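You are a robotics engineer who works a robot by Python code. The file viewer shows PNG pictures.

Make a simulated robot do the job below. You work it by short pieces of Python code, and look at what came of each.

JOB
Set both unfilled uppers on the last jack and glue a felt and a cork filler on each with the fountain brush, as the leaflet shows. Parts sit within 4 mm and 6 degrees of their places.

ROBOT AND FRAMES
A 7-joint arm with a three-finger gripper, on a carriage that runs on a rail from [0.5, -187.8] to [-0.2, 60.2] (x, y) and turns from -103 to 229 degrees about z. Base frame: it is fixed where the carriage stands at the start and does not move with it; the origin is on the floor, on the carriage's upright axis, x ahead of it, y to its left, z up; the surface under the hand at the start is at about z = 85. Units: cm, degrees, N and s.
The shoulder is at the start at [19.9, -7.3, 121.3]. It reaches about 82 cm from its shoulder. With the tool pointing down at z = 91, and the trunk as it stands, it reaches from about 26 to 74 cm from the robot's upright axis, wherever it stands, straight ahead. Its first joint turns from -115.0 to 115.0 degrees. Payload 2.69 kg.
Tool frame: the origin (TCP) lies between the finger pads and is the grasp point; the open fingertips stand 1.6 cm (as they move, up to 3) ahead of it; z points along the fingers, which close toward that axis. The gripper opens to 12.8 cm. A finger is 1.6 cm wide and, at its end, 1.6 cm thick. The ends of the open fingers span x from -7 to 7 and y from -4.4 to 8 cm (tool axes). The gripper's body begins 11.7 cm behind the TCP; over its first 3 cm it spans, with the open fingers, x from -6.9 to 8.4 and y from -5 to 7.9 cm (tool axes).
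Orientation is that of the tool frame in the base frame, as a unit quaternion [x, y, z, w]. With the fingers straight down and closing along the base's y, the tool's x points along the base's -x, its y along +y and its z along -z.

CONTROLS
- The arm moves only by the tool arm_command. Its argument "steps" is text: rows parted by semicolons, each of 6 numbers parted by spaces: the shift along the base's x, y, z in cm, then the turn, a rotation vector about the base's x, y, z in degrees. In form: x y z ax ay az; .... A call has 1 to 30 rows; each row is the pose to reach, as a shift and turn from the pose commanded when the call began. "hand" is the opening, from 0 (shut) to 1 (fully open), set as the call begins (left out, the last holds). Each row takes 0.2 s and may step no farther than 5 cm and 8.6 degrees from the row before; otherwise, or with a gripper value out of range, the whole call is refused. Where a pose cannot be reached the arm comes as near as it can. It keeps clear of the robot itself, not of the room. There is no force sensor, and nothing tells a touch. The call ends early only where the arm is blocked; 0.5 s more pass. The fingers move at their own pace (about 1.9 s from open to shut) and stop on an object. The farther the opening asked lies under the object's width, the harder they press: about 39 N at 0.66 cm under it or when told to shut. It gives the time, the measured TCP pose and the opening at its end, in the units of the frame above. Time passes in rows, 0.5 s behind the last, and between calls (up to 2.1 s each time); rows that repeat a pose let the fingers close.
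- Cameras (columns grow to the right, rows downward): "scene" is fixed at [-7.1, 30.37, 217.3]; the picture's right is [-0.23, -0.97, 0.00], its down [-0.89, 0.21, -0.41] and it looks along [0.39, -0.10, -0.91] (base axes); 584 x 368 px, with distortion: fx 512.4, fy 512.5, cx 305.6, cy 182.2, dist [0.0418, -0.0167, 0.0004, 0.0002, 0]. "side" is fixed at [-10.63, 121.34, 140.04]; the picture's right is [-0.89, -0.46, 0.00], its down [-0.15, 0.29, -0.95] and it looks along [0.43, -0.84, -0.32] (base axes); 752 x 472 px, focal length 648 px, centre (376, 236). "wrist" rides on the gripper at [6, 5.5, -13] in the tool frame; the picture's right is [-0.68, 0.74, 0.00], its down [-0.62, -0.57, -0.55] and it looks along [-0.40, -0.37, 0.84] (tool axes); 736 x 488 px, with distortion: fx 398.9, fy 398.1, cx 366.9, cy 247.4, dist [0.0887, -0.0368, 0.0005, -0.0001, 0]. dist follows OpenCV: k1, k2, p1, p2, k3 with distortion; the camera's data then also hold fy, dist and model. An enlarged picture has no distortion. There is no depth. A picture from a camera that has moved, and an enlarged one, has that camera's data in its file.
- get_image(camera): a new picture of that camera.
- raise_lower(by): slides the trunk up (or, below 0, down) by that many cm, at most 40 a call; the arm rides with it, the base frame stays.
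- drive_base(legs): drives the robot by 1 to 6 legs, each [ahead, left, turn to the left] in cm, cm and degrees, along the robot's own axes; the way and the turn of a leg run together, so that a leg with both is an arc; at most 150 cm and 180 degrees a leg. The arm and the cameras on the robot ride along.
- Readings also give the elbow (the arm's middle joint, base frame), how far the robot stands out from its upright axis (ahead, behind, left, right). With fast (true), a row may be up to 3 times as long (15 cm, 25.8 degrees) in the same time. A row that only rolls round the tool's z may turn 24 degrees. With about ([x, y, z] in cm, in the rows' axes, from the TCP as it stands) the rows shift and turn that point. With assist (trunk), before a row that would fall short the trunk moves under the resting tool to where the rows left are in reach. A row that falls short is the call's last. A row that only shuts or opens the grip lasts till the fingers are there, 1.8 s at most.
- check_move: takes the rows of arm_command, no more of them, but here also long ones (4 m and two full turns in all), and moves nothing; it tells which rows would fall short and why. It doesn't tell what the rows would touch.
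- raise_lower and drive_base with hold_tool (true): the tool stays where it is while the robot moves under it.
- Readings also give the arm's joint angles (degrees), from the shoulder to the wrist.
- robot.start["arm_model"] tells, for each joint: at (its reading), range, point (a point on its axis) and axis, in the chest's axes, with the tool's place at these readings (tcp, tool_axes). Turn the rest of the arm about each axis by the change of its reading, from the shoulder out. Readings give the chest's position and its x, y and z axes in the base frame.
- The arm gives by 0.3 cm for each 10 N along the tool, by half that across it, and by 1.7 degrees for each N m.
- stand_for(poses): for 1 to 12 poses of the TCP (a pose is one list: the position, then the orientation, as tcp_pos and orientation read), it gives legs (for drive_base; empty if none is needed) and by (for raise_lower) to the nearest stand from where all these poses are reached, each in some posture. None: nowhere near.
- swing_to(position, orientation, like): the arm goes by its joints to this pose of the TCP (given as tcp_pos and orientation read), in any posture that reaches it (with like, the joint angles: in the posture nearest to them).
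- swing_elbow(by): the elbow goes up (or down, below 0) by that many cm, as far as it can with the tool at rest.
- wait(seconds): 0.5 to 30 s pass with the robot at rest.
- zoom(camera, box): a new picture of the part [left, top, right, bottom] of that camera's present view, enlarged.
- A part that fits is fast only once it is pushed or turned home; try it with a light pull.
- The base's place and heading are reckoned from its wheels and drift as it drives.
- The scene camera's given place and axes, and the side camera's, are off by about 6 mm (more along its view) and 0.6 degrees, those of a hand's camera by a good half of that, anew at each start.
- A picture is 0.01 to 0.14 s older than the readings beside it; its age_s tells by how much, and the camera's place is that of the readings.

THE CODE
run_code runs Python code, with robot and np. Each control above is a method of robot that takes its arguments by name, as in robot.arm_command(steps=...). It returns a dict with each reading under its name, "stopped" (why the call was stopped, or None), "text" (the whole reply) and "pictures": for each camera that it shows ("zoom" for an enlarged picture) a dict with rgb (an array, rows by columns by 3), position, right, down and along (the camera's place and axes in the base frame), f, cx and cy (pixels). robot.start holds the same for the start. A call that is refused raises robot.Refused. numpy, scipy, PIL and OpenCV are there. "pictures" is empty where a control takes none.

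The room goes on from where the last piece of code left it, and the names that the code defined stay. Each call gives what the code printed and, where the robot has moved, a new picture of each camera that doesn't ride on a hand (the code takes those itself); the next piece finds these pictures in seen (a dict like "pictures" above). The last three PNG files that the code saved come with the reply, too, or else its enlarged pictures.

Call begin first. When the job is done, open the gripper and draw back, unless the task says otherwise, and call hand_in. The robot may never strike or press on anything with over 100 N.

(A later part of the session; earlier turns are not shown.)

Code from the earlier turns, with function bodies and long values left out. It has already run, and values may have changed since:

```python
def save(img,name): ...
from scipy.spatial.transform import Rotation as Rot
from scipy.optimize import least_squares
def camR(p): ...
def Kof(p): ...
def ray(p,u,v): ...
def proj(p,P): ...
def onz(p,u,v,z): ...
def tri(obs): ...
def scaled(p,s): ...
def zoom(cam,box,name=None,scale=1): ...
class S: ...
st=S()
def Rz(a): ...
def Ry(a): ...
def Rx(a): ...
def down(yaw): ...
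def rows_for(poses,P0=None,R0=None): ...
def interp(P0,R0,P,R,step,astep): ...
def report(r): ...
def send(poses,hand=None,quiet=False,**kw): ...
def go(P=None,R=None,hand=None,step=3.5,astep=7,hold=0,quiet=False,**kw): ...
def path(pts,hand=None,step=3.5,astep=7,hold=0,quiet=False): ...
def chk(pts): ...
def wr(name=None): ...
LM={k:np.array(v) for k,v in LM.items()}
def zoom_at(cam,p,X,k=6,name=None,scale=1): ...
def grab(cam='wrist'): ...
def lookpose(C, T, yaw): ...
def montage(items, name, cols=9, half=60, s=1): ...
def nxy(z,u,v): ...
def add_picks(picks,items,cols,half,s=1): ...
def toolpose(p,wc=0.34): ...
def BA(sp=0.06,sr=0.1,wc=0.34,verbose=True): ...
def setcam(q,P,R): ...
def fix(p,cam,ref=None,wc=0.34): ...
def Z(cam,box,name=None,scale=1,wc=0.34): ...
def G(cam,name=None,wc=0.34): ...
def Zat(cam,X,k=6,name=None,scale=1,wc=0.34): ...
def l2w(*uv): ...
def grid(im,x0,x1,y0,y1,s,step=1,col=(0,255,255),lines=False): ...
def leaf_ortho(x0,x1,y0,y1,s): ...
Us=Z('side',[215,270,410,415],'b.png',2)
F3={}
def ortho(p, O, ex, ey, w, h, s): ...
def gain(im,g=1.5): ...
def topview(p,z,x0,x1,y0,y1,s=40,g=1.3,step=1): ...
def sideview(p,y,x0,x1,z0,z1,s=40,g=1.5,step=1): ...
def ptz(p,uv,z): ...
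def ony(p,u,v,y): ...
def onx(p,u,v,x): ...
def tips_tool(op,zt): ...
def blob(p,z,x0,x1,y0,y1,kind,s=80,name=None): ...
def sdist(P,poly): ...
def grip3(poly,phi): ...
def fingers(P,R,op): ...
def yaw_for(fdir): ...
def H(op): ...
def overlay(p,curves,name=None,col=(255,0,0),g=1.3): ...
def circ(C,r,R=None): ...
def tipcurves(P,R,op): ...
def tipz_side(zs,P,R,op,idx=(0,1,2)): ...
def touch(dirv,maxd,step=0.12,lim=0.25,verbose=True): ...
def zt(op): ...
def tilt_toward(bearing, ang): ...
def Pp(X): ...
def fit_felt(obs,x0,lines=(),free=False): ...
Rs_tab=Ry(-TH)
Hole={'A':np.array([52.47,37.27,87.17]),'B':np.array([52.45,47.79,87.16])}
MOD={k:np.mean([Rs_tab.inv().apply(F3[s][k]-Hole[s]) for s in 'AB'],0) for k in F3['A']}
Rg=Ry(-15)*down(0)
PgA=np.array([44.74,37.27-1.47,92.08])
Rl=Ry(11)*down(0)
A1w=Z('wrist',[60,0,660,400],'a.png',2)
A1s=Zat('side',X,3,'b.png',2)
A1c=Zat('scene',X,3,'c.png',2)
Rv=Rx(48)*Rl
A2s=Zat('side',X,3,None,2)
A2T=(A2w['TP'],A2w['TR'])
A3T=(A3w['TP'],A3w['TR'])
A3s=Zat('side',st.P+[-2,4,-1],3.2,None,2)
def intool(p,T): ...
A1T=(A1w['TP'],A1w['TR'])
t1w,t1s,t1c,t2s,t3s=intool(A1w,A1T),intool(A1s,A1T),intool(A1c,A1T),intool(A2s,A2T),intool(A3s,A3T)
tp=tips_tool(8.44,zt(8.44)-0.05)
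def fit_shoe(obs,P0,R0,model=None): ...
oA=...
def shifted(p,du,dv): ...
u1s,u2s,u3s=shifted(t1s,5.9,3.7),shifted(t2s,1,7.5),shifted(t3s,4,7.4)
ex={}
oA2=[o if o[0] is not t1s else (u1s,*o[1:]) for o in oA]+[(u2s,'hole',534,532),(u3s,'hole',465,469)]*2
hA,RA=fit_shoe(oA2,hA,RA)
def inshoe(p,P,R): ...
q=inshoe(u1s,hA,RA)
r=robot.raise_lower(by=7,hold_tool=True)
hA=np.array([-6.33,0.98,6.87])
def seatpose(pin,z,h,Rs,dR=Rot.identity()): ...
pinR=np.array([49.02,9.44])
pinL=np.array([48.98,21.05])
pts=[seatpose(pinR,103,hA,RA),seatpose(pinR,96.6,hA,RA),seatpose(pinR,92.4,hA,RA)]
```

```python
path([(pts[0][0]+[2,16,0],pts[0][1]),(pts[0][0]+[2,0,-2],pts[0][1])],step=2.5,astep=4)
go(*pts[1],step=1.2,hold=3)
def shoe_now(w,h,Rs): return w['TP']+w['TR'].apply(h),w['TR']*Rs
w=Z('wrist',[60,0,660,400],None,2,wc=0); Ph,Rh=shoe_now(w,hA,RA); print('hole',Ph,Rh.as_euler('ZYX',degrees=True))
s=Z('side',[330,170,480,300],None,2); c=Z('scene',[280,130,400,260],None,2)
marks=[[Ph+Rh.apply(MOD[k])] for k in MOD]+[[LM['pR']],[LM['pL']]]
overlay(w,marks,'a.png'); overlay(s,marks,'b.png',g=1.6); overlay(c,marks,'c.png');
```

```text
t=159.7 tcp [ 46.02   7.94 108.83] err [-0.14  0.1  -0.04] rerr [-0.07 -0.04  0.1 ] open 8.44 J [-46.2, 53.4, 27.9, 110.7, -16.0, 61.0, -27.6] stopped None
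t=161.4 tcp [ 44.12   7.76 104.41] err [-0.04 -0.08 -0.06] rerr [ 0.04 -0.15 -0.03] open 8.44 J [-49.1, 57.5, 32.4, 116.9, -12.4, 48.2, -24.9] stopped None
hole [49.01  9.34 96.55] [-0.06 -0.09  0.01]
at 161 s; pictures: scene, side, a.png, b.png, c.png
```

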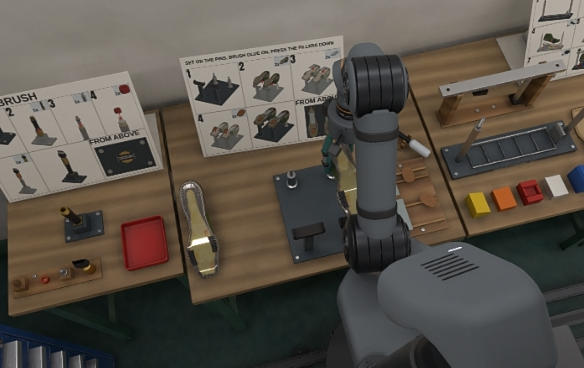

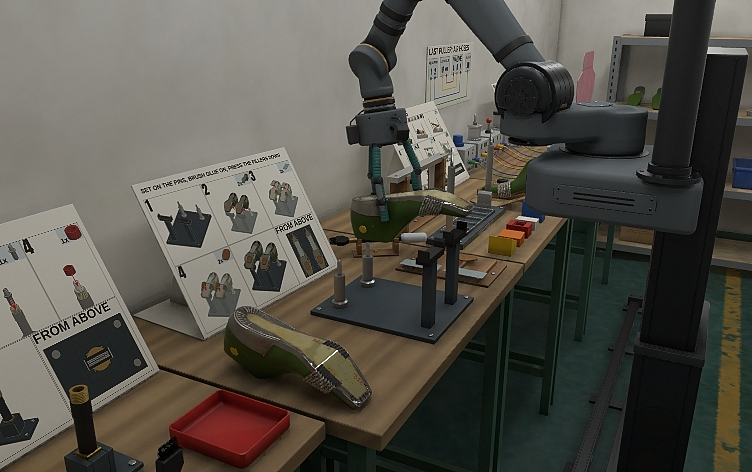

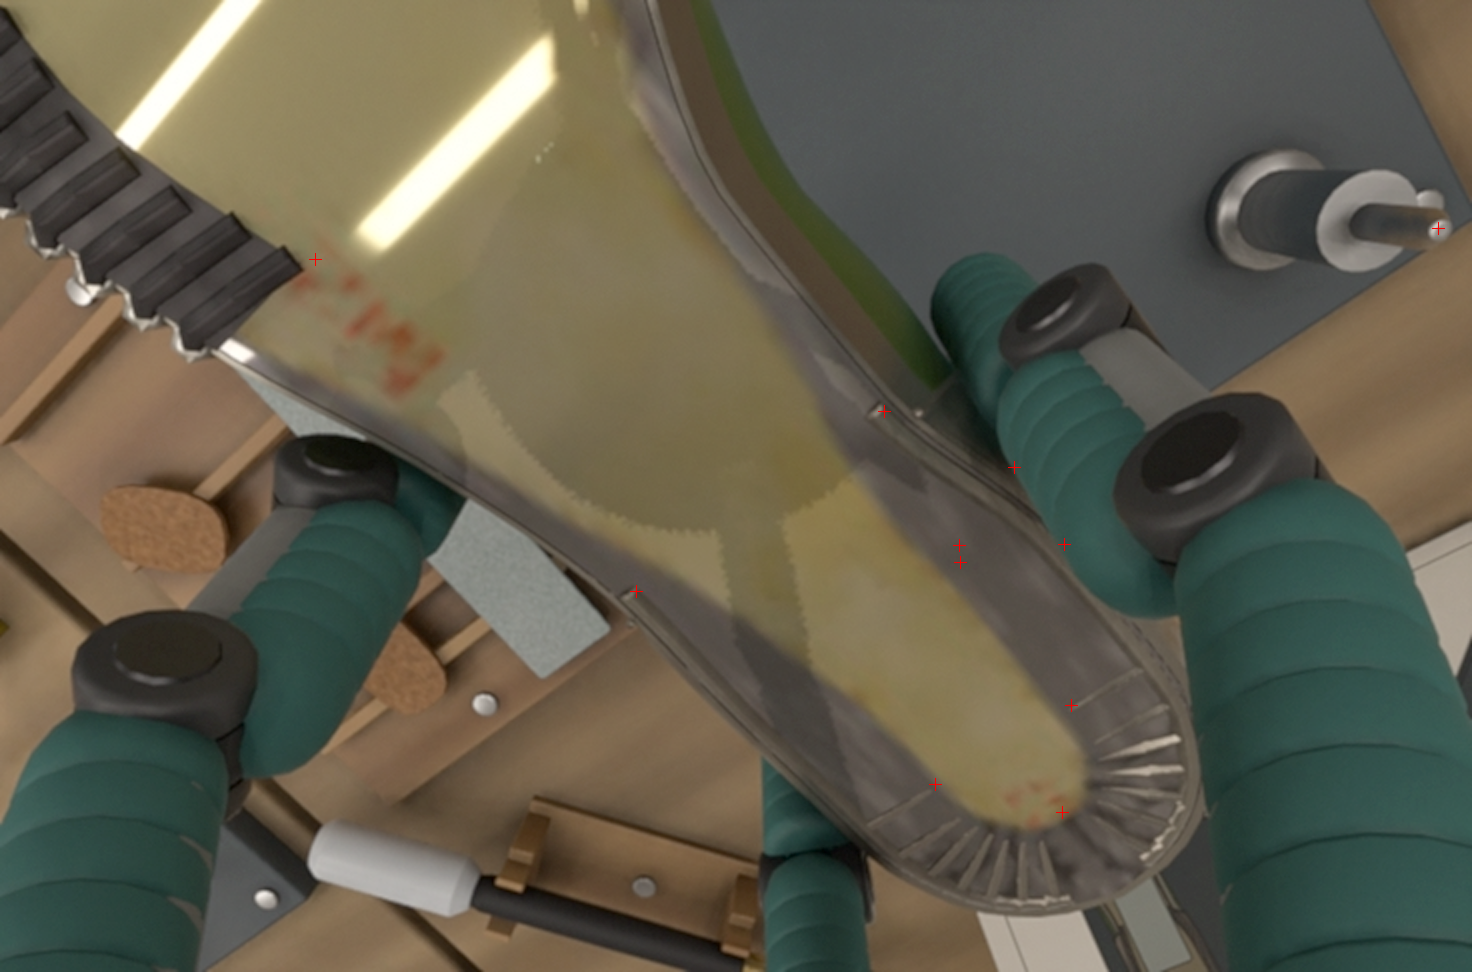

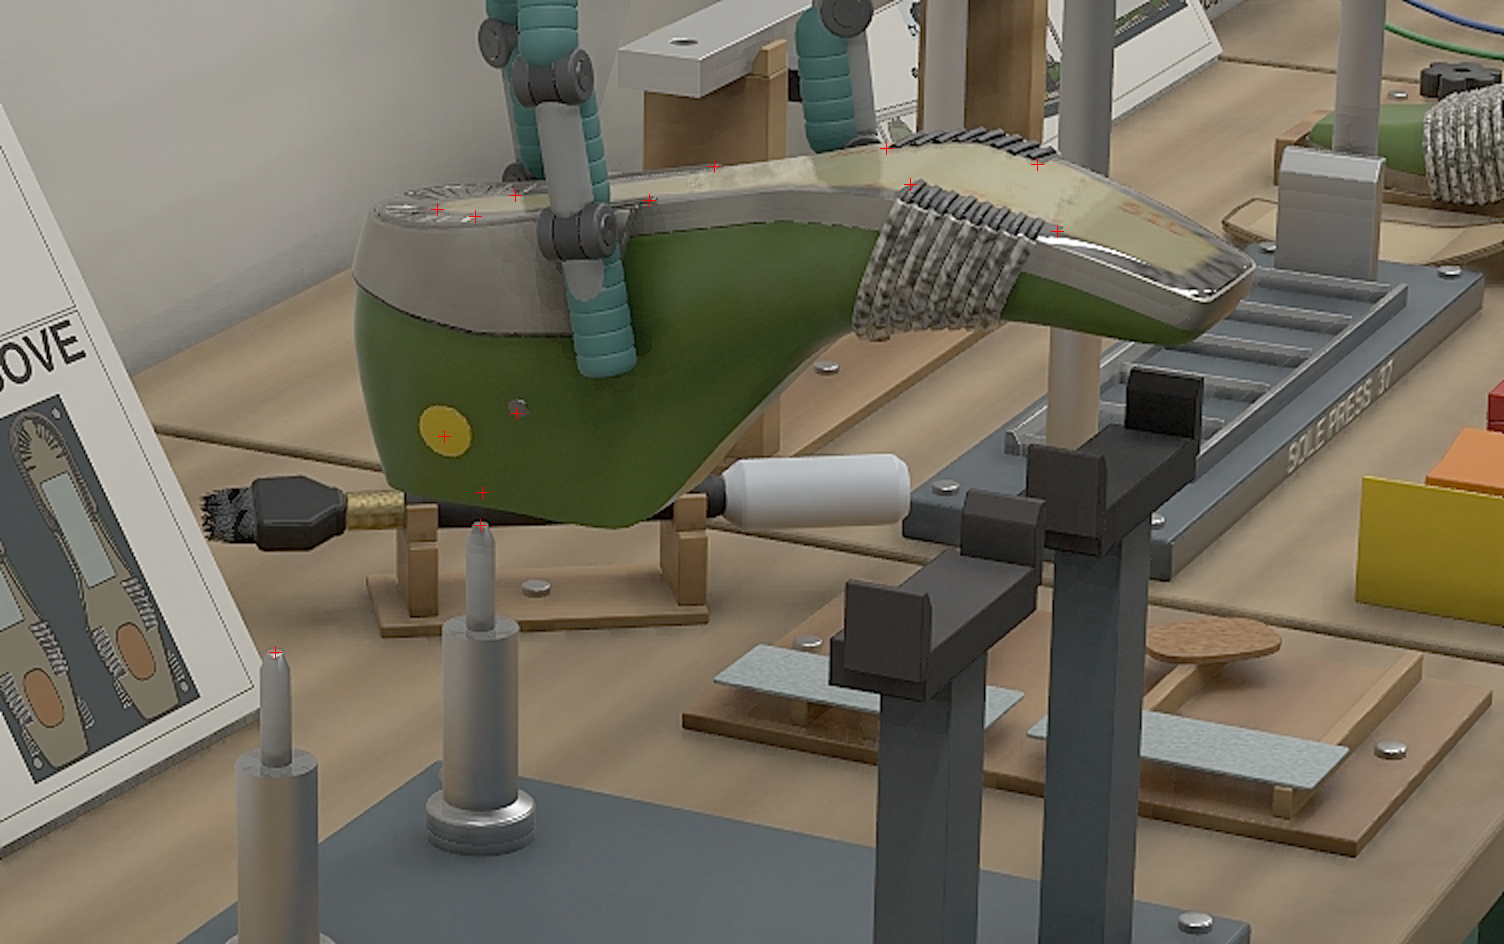

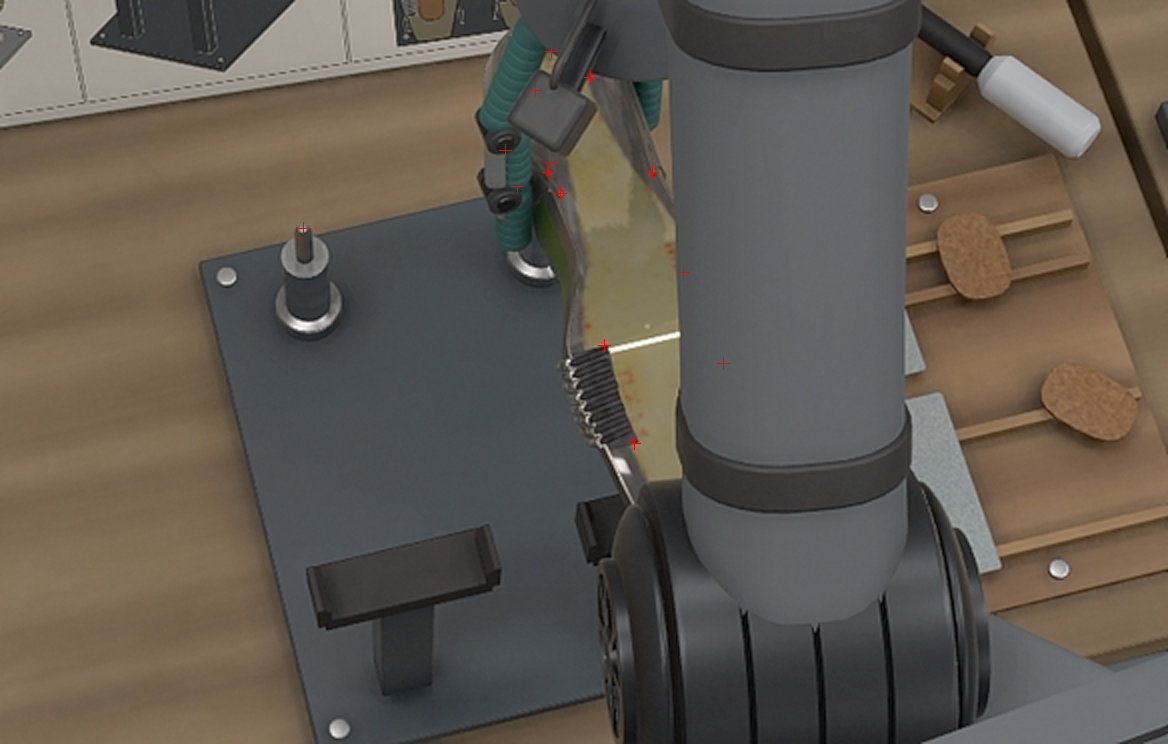

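```python
def descend(pin,h,Rs,zs,lim=0.3):
    for z in zs:
        P,R=seatpose(pin,z,h,Rs); r=go(P,R,step=0.5,quiet=True)
        Pm=np.array(r['tcp_pos']);Rm=Rot.from_quat(r['orientation'])
        print('z %.2f'%z,'hole',Pm+Rm.apply(h),'err',Pm-P,'rot',(Rm*R.inv()).as_rotvec(degrees=True),r['opening'])
        if (Pm-P)[2]>lim or (Pm+Rm.apply(h))[2]-z>lim: print('lag'); return False
    return True
ok=descend(pinR+[0,0.05],hA,RA,[95.9,95.6,95.3,95.0,94.6,94.1,93.6])
s=Z('side',[330,180,480,310],None,2); save(gain(s['rgb'],1.6),'b.png'); w=Z('wrist',[60,0,660,400],'a.png',2,wc=0)
```

```text
z 95.90 hole [48.92  9.44 95.82] err [-0.12 -0.06 -0.09] rot [ 0.04 -0.15 -0.03] 8.44
z 95.60 hole [48.92  9.56 95.49] err [-0.12  0.06 -0.12] rot [ 0.04 -0.15 -0.03] 8.44
z 95.30 hole [49.06  9.48 95.27] err [ 0.02 -0.02 -0.04] rot [ 0.04 -0.15 -0.03] 8.44
z 95.00 hole [49.    9.58 94.93] err [-0.03  0.09 -0.07] rot [-0.07 -0.04  0.1 ] 8.44
z 94.60 hole [49.01  9.52 94.62] err [-0.04  0.05  0.01] rot [-0.09 -0.15 -0.13] 8.44
z 94.10 hole [49.07  9.4  93.96] err [ 0.02 -0.07 -0.15] rot [-0.09 -0.15 -0.13] 8.44
z 93.60 hole [49.14  9.55 93.52] err [ 0.09  0.08 -0.09] rot [-0.09 -0.15 -0.13] 8.44
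at 166 s; pictures: scene, side, b.png, a.png
```

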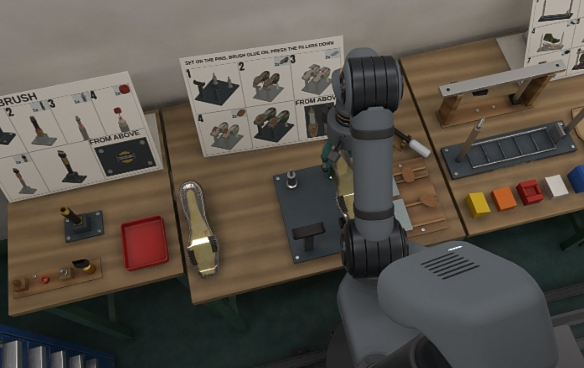

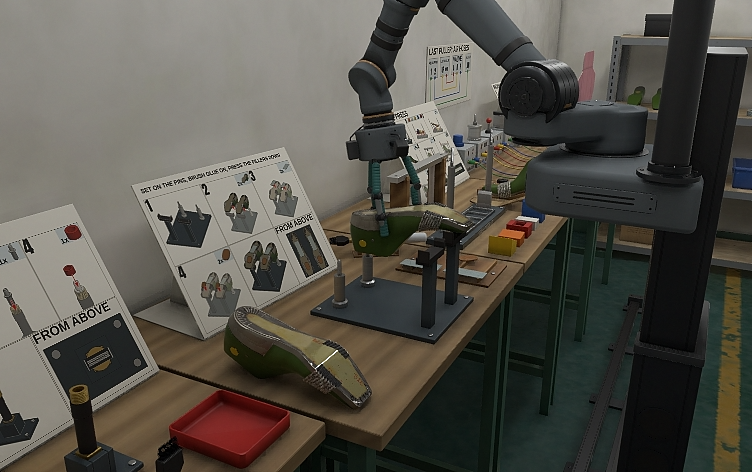

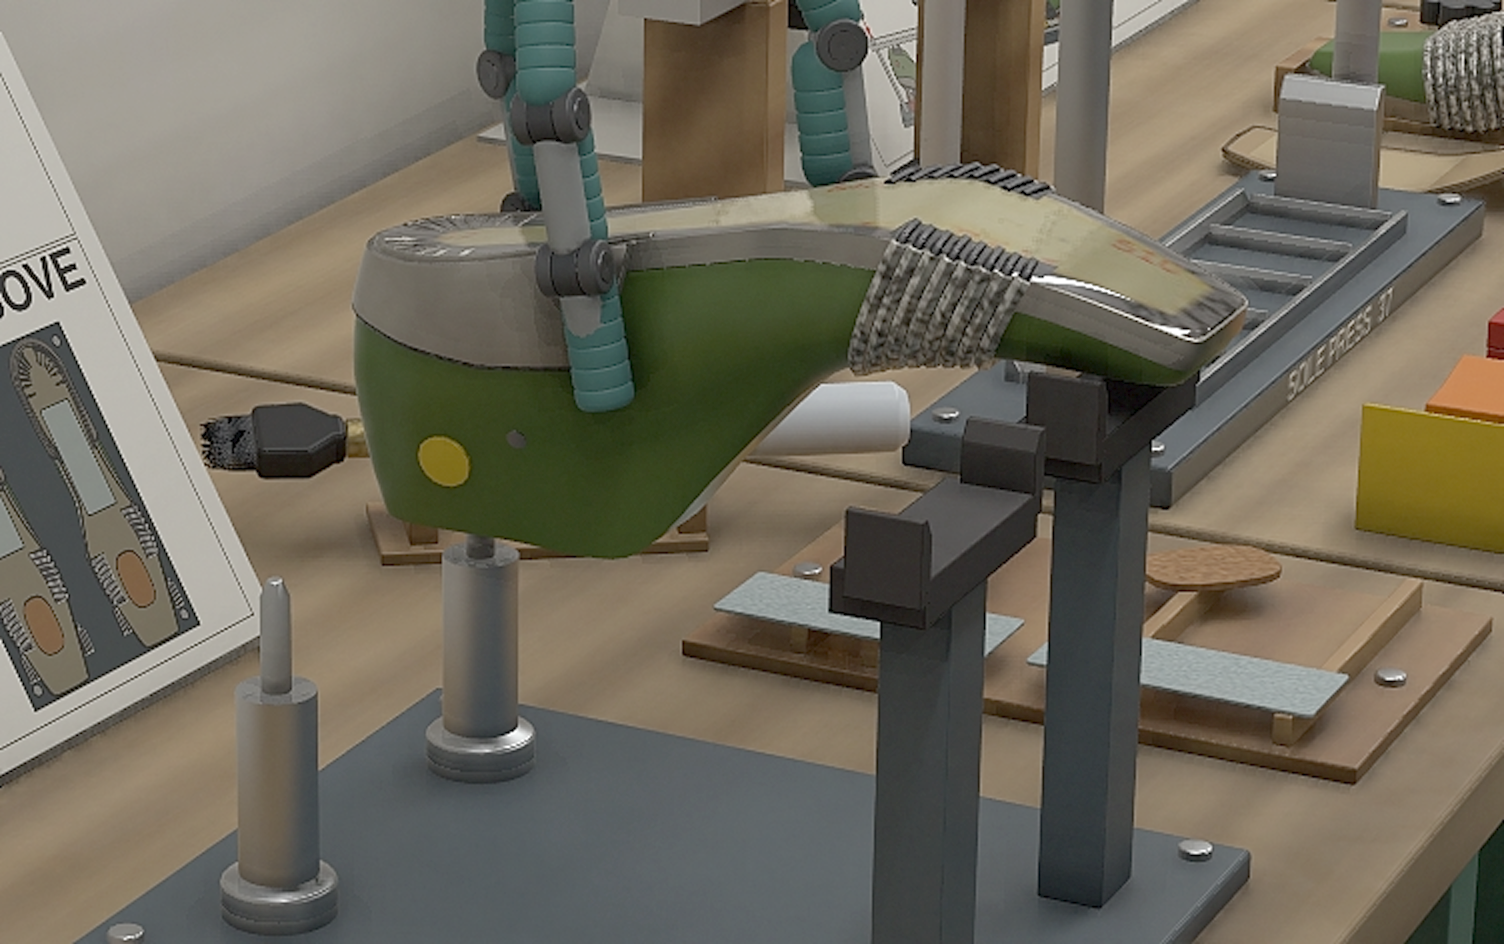

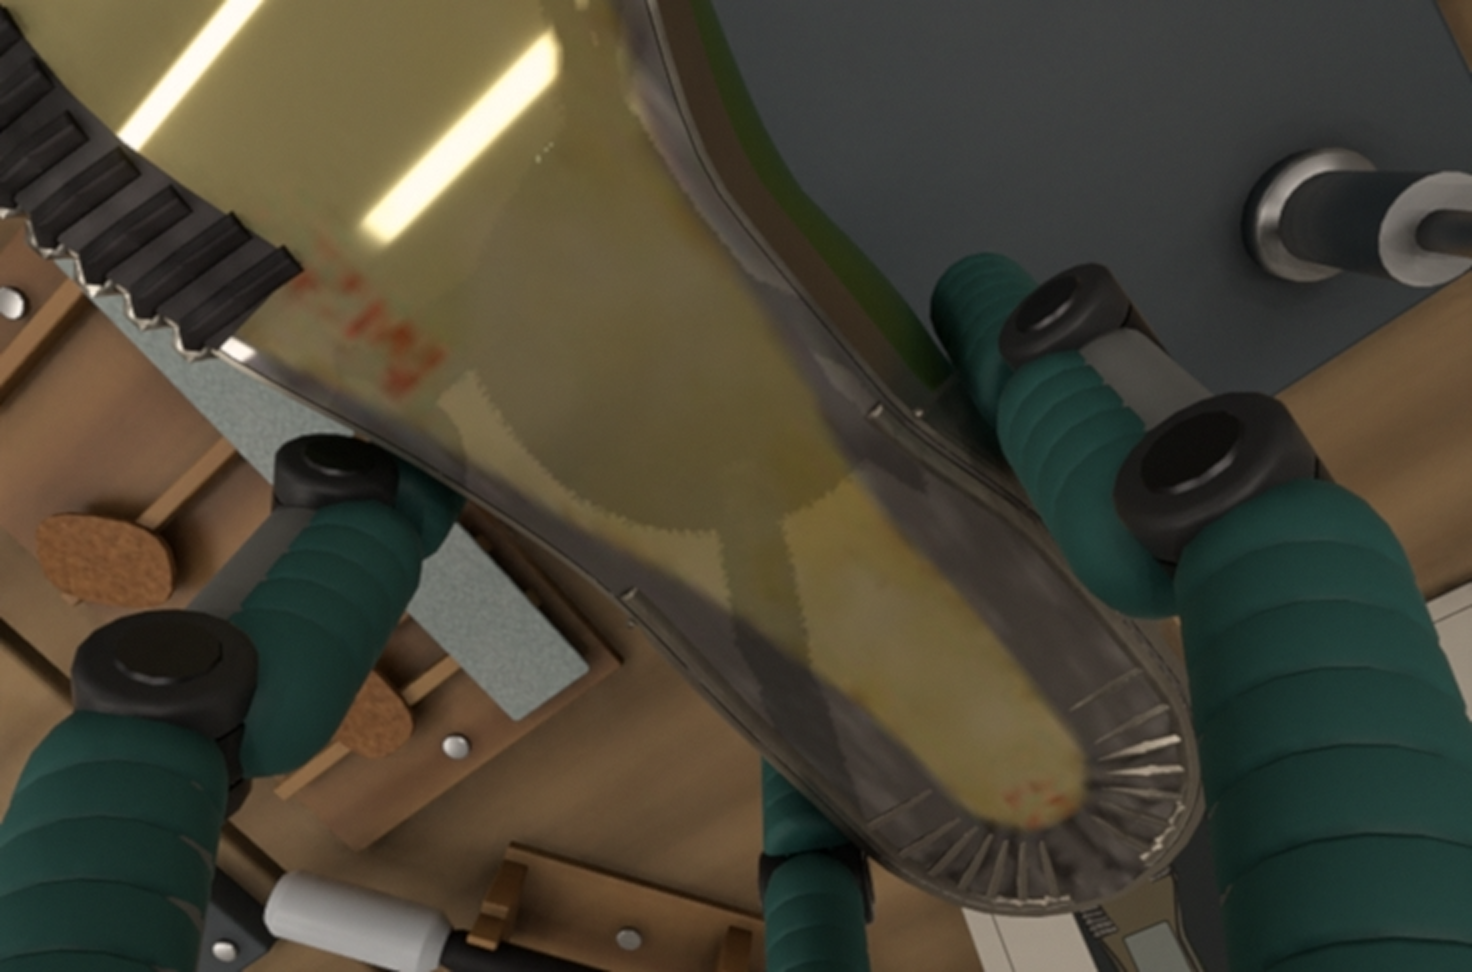

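```python
ok=descend(pinR+[0,0.02],hA,RA,[93.1,92.8,92.6,92.4,92.2,92.05],lim=0.35)
s=Z('side',[330,180,480,310],None,2); save(gain(s['rgb'],1.6),'b.png'); w=Z('wrist',[60,0,660,400],'a.png',1,wc=0)
```

```text
z 93.10 hole [48.96  9.54 93.01] err [-0.09  0.1  -0.1 ] rot [-0.09 -0.15 -0.13] 8.44
z 92.80 hole [49.02  9.43 92.74] err [-0.03 -0.01 -0.07] rot [-0.09 -0.15 -0.13] 8.44
z 92.60 hole [49.07  9.48 92.47] err [ 0.03 -0.01 -0.14] rot [ 0.16 -0.15  0.08] 8.44
z 92.40 hole [49.06  9.56 92.3 ] err [ 0.05  0.1  -0.09] rot [-0.07  0.08  0.1 ] 8.44
z 92.20 hole [49.01  9.58 92.29] err [0.  0.1 0.1] rot [ 0.14  0.08 -0.03] 8.44
z 92.05 hole [49.03  9.61 92.31] err [0.   0.1  0.25] rot [ 0.27 -0.03  0.07] 8.44
at 169 s; pictures: scene, side, b.png, a.png
```

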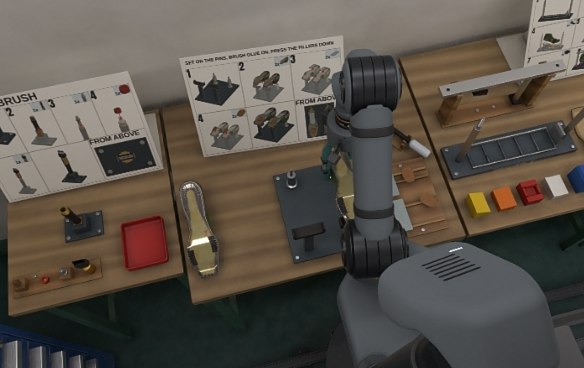

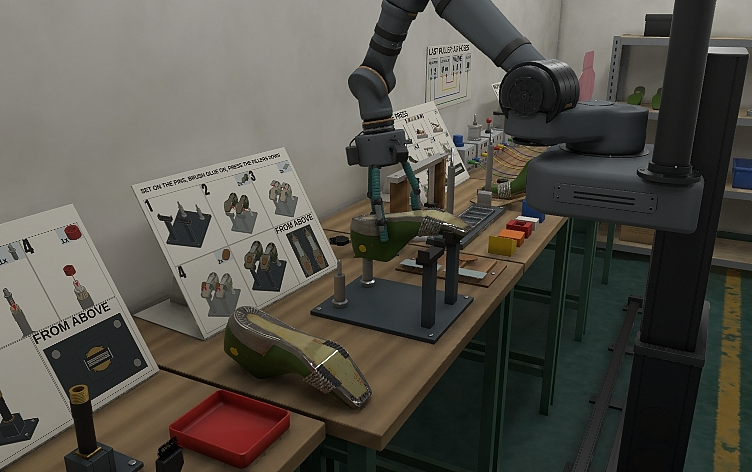

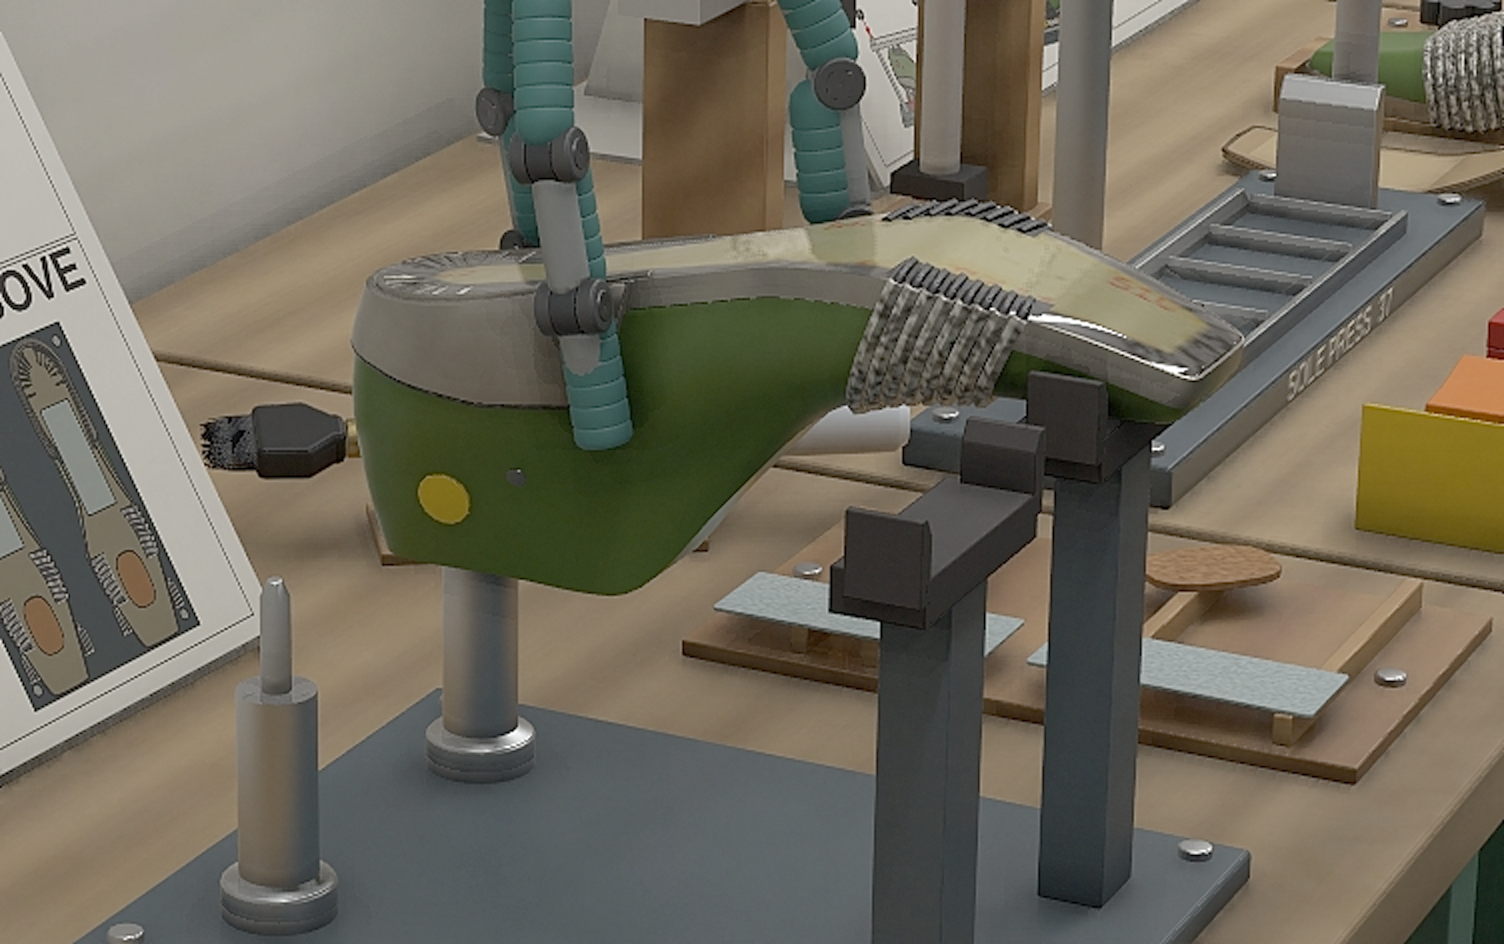

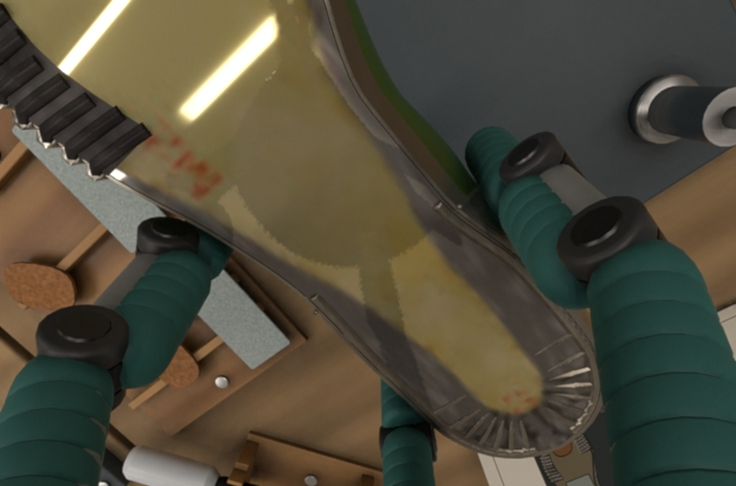

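```python
descend(pinR+[0,0.02],hA,RA,[91.8,91.6],lim=1.0)
descend(pinR+[0,0.02],hA,RA,[92.3,92.6,92.8,92.3,92.0,92.3],lim=1.0)
```

```text
z 91.80 hole [49.03  9.61 92.3 ] err [0.   0.1  0.49] rot [ 0.27 -0.03  0.07] 8.44
z 91.60 hole [49.03  9.61 92.3 ] err [0.   0.1  0.69] rot [ 0.27 -0.03  0.07] 8.44
z 92.30 hole [49.03  9.58 92.29] err [ 0.    0.1  -0.01] rot [ 0.04 -0.04  0.09] 8.44
z 92.60 hole [49.06  9.51 92.38] err [ 0.02  0.04 -0.23] rot [ 0.04 -0.15 -0.03] 8.44
z 92.80 hole [49.06  9.5  92.63] err [ 0.02  0.01 -0.18] rot [ 0.06 -0.15  0.2 ] 8.44
z 92.30 hole [49.13  9.48 92.23] err [ 0.07 -0.01 -0.09] rot [ 0.17 -0.26  0.07] 8.44
z 92.00 hole [49.12  9.5  92.23] err [ 0.06 -0.01  0.2 ] rot [ 0.28 -0.26  0.06] 8.44
z 92.30 hole [49.1   9.49 92.21] err [ 0.06 -0.01 -0.1 ] rot [ 0.17 -0.15  0.19] 8.4
at 174 s; pictures: scene, side
```

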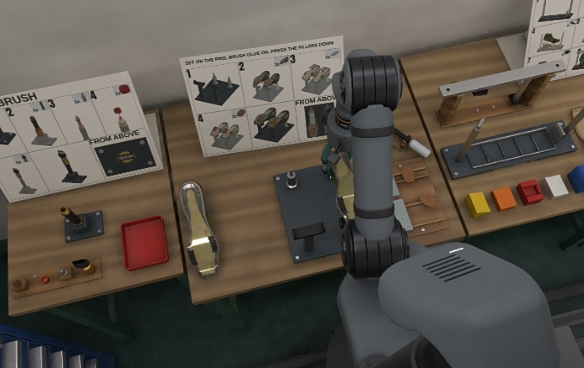

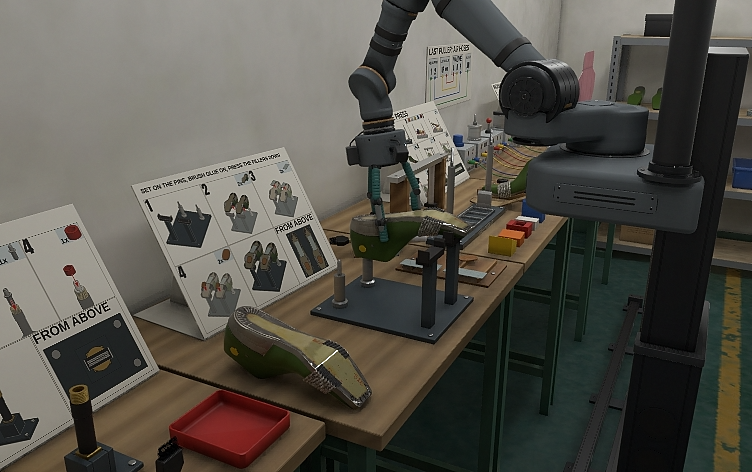

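```python
go(hand=H(10.6),hold=4)
go(st.P-st.R.apply([0,0,11]),step=2,hold=1)
s=Z('side',[330,180,480,310],None,2); 
Ph=np.array([*pinR,92.45]); overlay(s,[[Ph+MOD[k]] for k in MOD],'b.png',g=1.6)
PgB=PgA+Hole['B']-Hole['A']+np.array([-0.05,-0.05,0]); up=-Rg.apply([0,0,1])
pts=[((45,28,116),down(0)),(PgB+up*16,Rg),(PgB+up*6,Rg),(PgB,Rg)]
chk(pts)
path(pts[:2],hand=H(11.2)); go(*pts[2],step=2.5,hold=2)
w=Z('wrist',[60,0,660,400],None,2)
overlay(w,tipcurves(w['TP']-up*4,w['TR'],11.2)+[[F3['B'][k]] for k in F3['B']],'a.png');
```

```text
t=176.0 tcp [ 44.21   7.85 100.12] err [ 0.05 -0.01 -0.05] rerr [-0.29 -0.05  0.23] open 10.65 J [-53.3, 62.2, 41.0, 114.4, -11.1, 41.0, -22.9] stopped None
t=177.7 tcp [ 46.3    7.53 110.95] err [ 0.09 -0.   -0.03] rerr [-0.29 -0.05  0.23] open 10.59 J [-46.6, 54.0, 26.1, 108.4, -18.0, 66.0, -29.2] stopped None
every row is in reach
t=180.7 tcp [ 40.44  46.44 107.26] err [-0.09  0.17 -0.26] rerr [-0.07  0.05 -0.36] open 11.26 J [-87.4, 38.2, 39.6, 92.8, -30.1, 45.6, 50.9] stopped None
t=182.1 tcp [43.13 46.14 97.88] err [ 0.01 -0.13  0.01] rerr [ 0.14  0.05 -0.21] open 11.2 J [-86.2, 39.6, 54.4, 89.3, -31.8, 32.4, 58.6] stopped None
at 182 s; pictures: scene, side, b.png, a.png
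```

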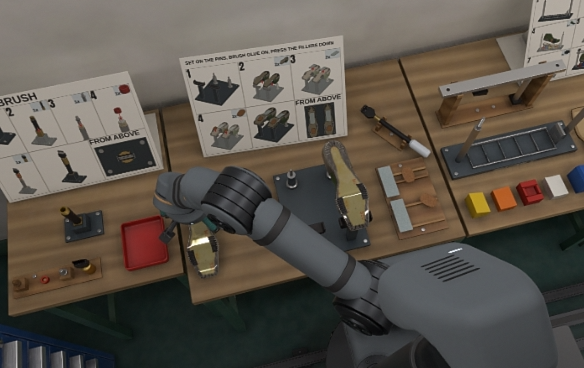

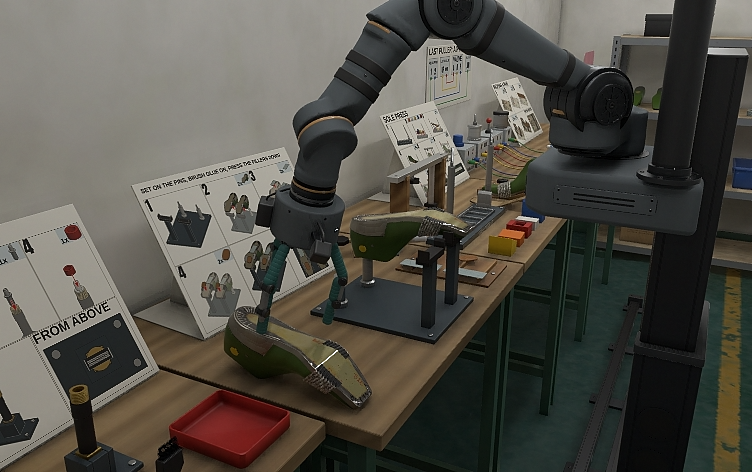

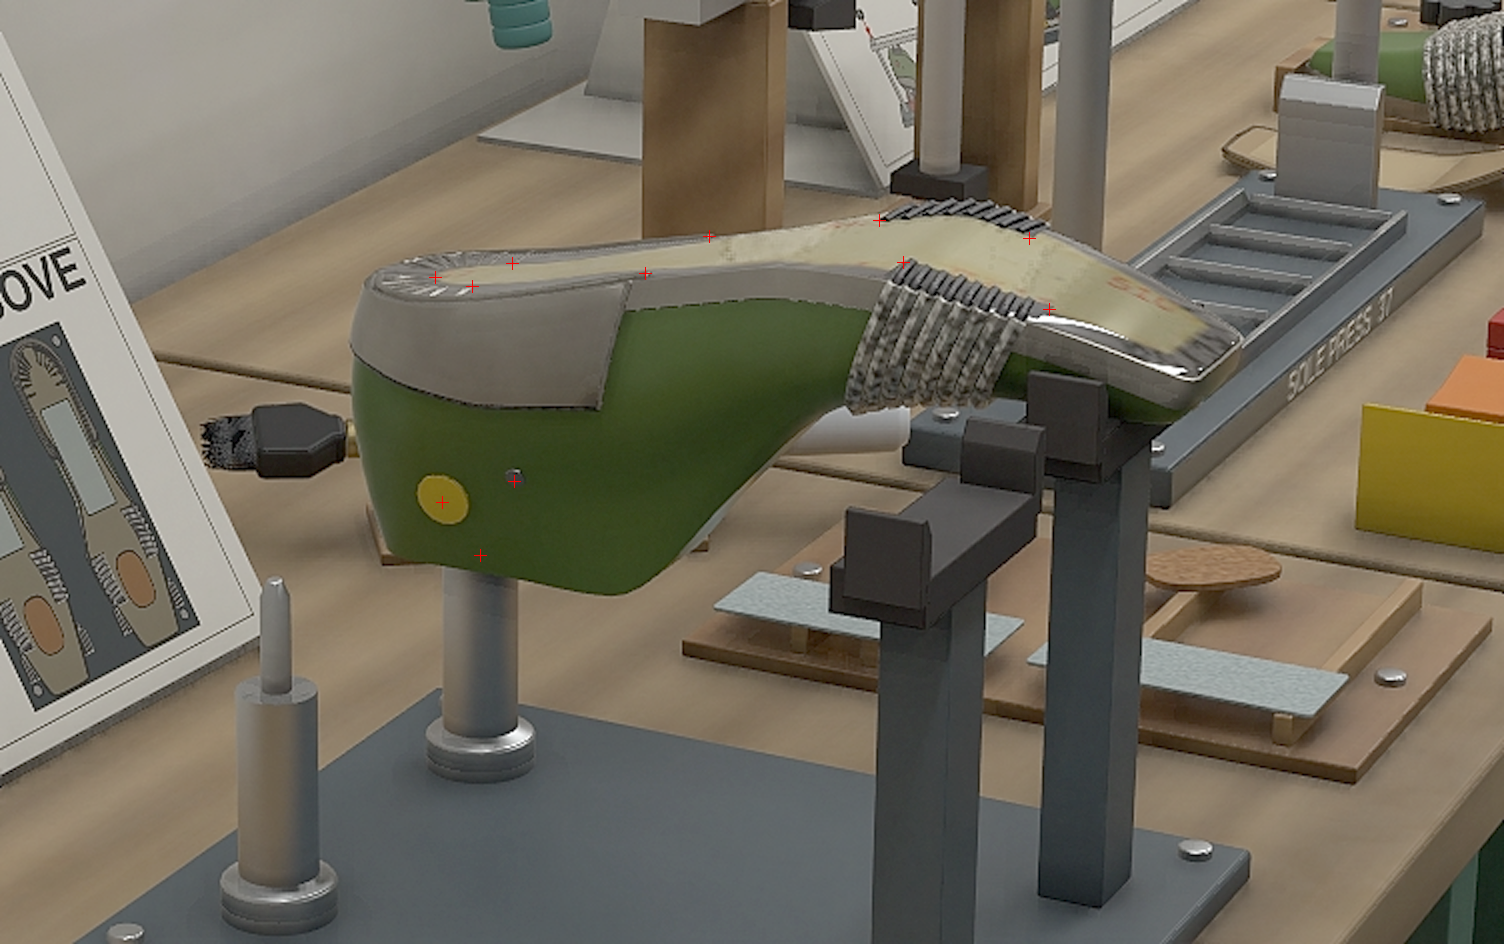

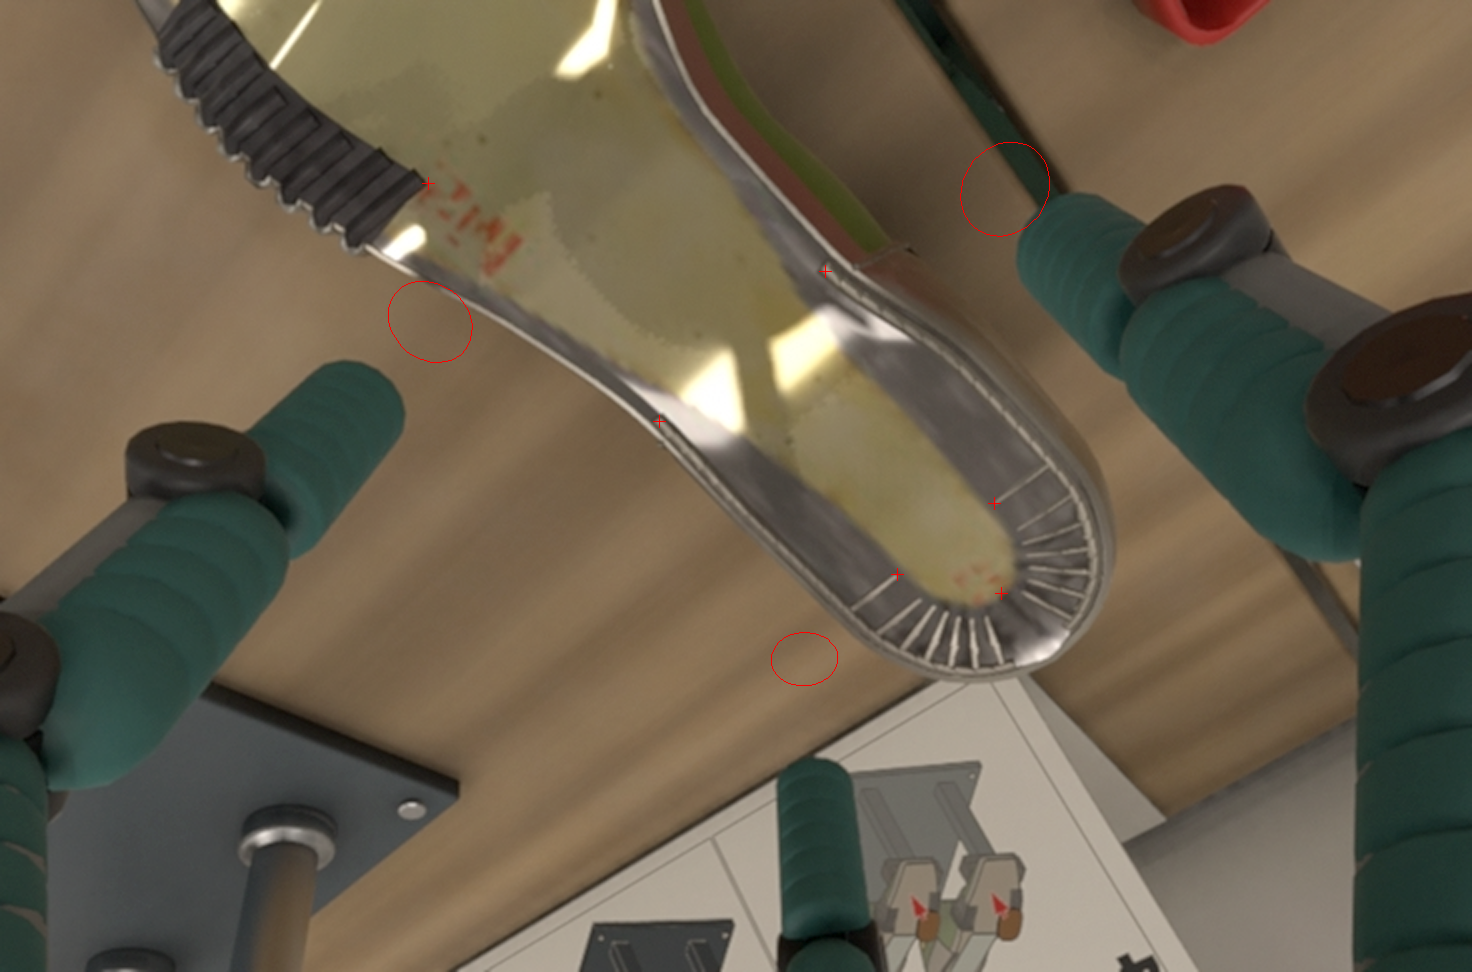

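```python
go(PgB+[0.08,0.1,0],Rg,step=1.5,hold=1)
go(hand=H(9.4),hold=2)
r=go(hand=H(7.8),hold=5)
assert 8.1<r['opening']<8.9
go(st.P+[0,0,3],step=0.75,hold=1)
w=Z('wrist',[60,0,660,400],'a.png',2)
```

```text
t=183.5 tcp [44.73 46.35 91.91] err [-0.02 -0.02 -0.16] rerr [ 0.14  0.18 -0.21] open 11.2 J [-85.7, 40.4, 64.3, 82.3, -33.0, 28.9, 60.8] stopped None
t=184.7 tcp [44.74 46.27 92.05] err [-0.01 -0.1  -0.02] rerr [ 0.13  0.18 -0.1 ] open 9.44 J [-85.7, 40.4, 64.2, 82.4, -33.0, 28.9, 60.7] stopped None
t=186.7 tcp [44.83 46.35 92.17] err [ 0.08 -0.02  0.1 ] rerr [0.33 0.07 0.16] open 8.47 J [-85.7, 40.4, 64.2, 82.4, -32.9, 28.7, 60.5] stopped None
t=188.2 tcp [44.79 46.46 94.92] err [ 0.04  0.09 -0.15] rerr [-0.11  0.05 -0.01] open 8.47 J [-84.9, 39.4, 59.5, 84.4, -31.8, 31.9, 57.7] stopped None
at 188 s; pictures: scene, side, a.png
```

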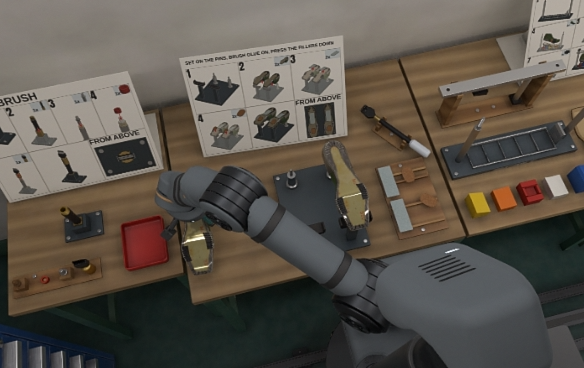

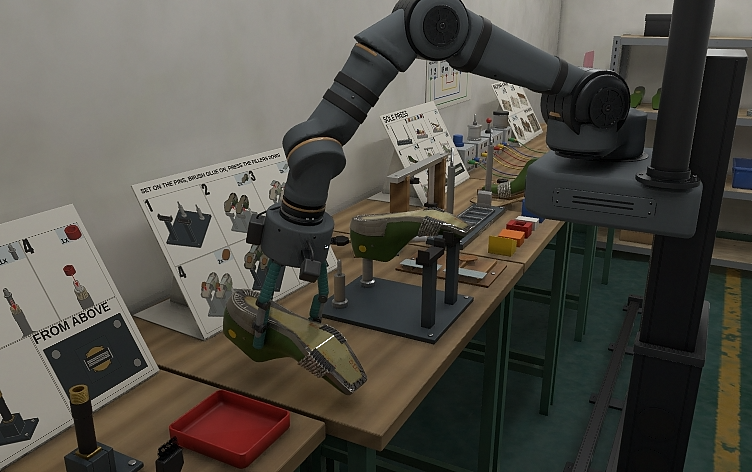

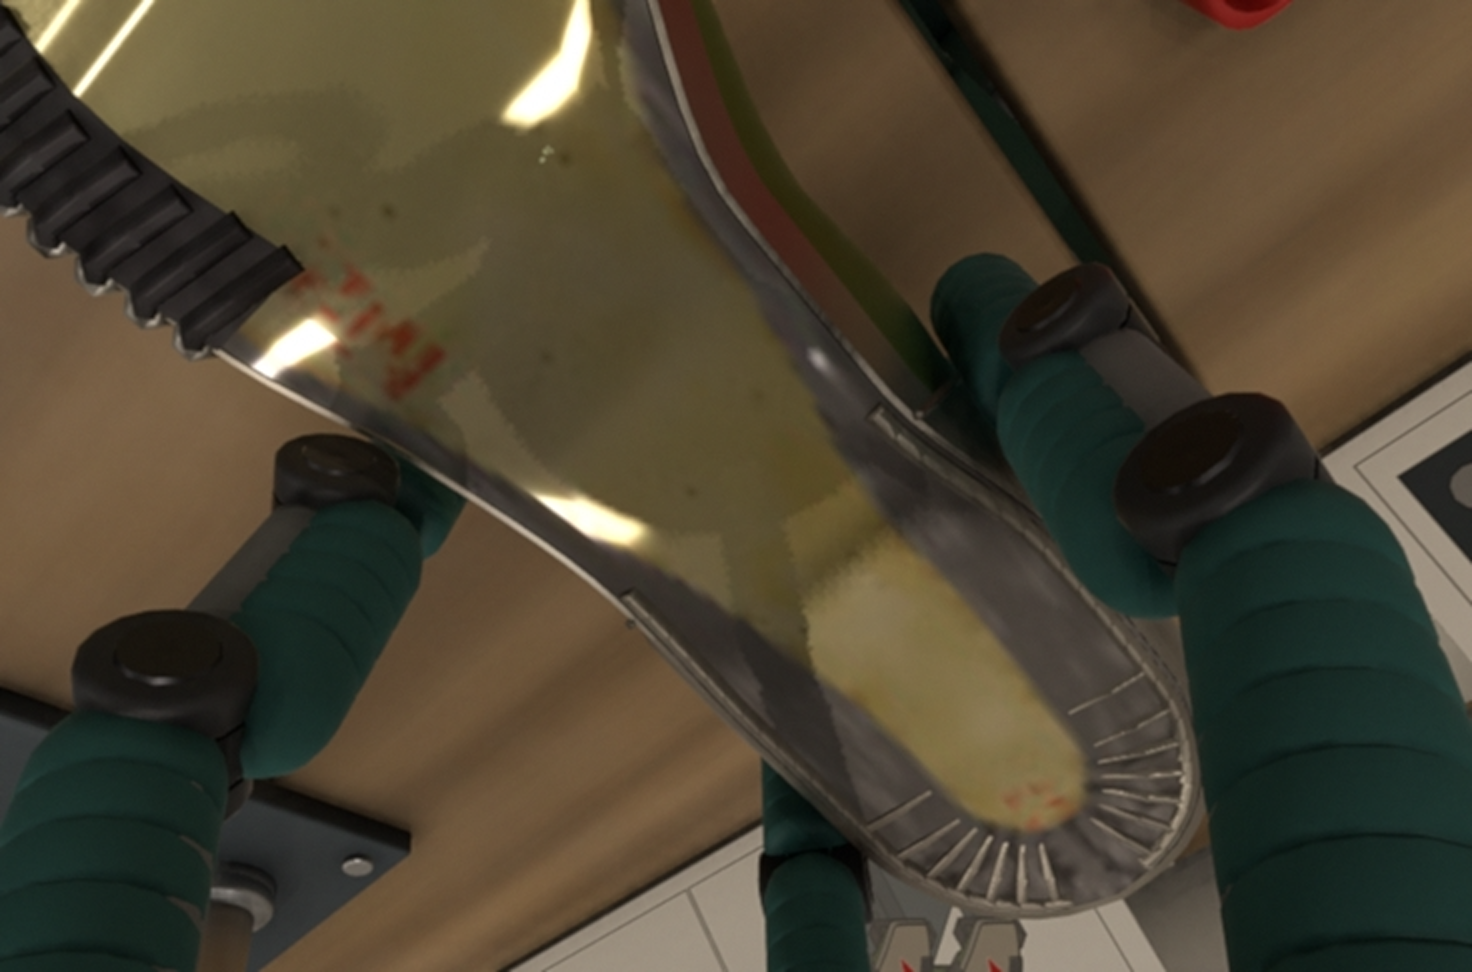

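```python
pts=[seatpose(pinL,103,hA,RA),seatpose(pinL,96.6,hA,RA),seatpose(pinL,92.0,hA,RA)]
way=[((45,44,104),Rg),(pts[0][0]+[1,18,0],pts[0][1]),(pts[0][0]+[0,0,-1],pts[0][1])]
r=chk(way+pts[1:]); assert 'every row' in r['text']
path(way,step=2,astep=4)
go(*pts[1],step=1.2,hold=3)
w=Z('wrist',[60,0,660,400],None,2,wc=0); Ph,Rh=shoe_now(w,hA,RA); print('hole',Ph,Rh.as_euler('ZYX',degrees=True))
s=Z('side',[305,185,465,315],None,2); c=Z('scene',[250,130,380,260],None,2)
marks=[[Ph+Rh.apply(MOD[k])] for k in MOD]+[[LM['pL']]]
overlay(w,marks,'a.png'); overlay(s,marks,'b.png',g=1.6); overlay(c,marks,'c.png');
```

```text
every row is in reach
t=193.2 tcp [ 44.19  19.52 109.76] err [ 0.07  0.07 -0.11] rerr [ 0.03  0.08 -0.02] open 8.47 J [-56.1, 46.9, 27.3, 108.5, -13.1, 63.9, -14.5] stopped None
t=194.8 tcp [ 44.22  19.4  104.36] err [ 0.1  -0.05 -0.11] rerr [ 0.03  0.08 -0.02] open 8.47 J [-57.4, 48.7, 34.9, 110.9, -9.0, 52.0, -12.3] stopped None
hole [49.13 20.98 96.56] [-0.09  0.06  0.03]
at 195 s; pictures: scene, side, a.png, b.png, c.png
```

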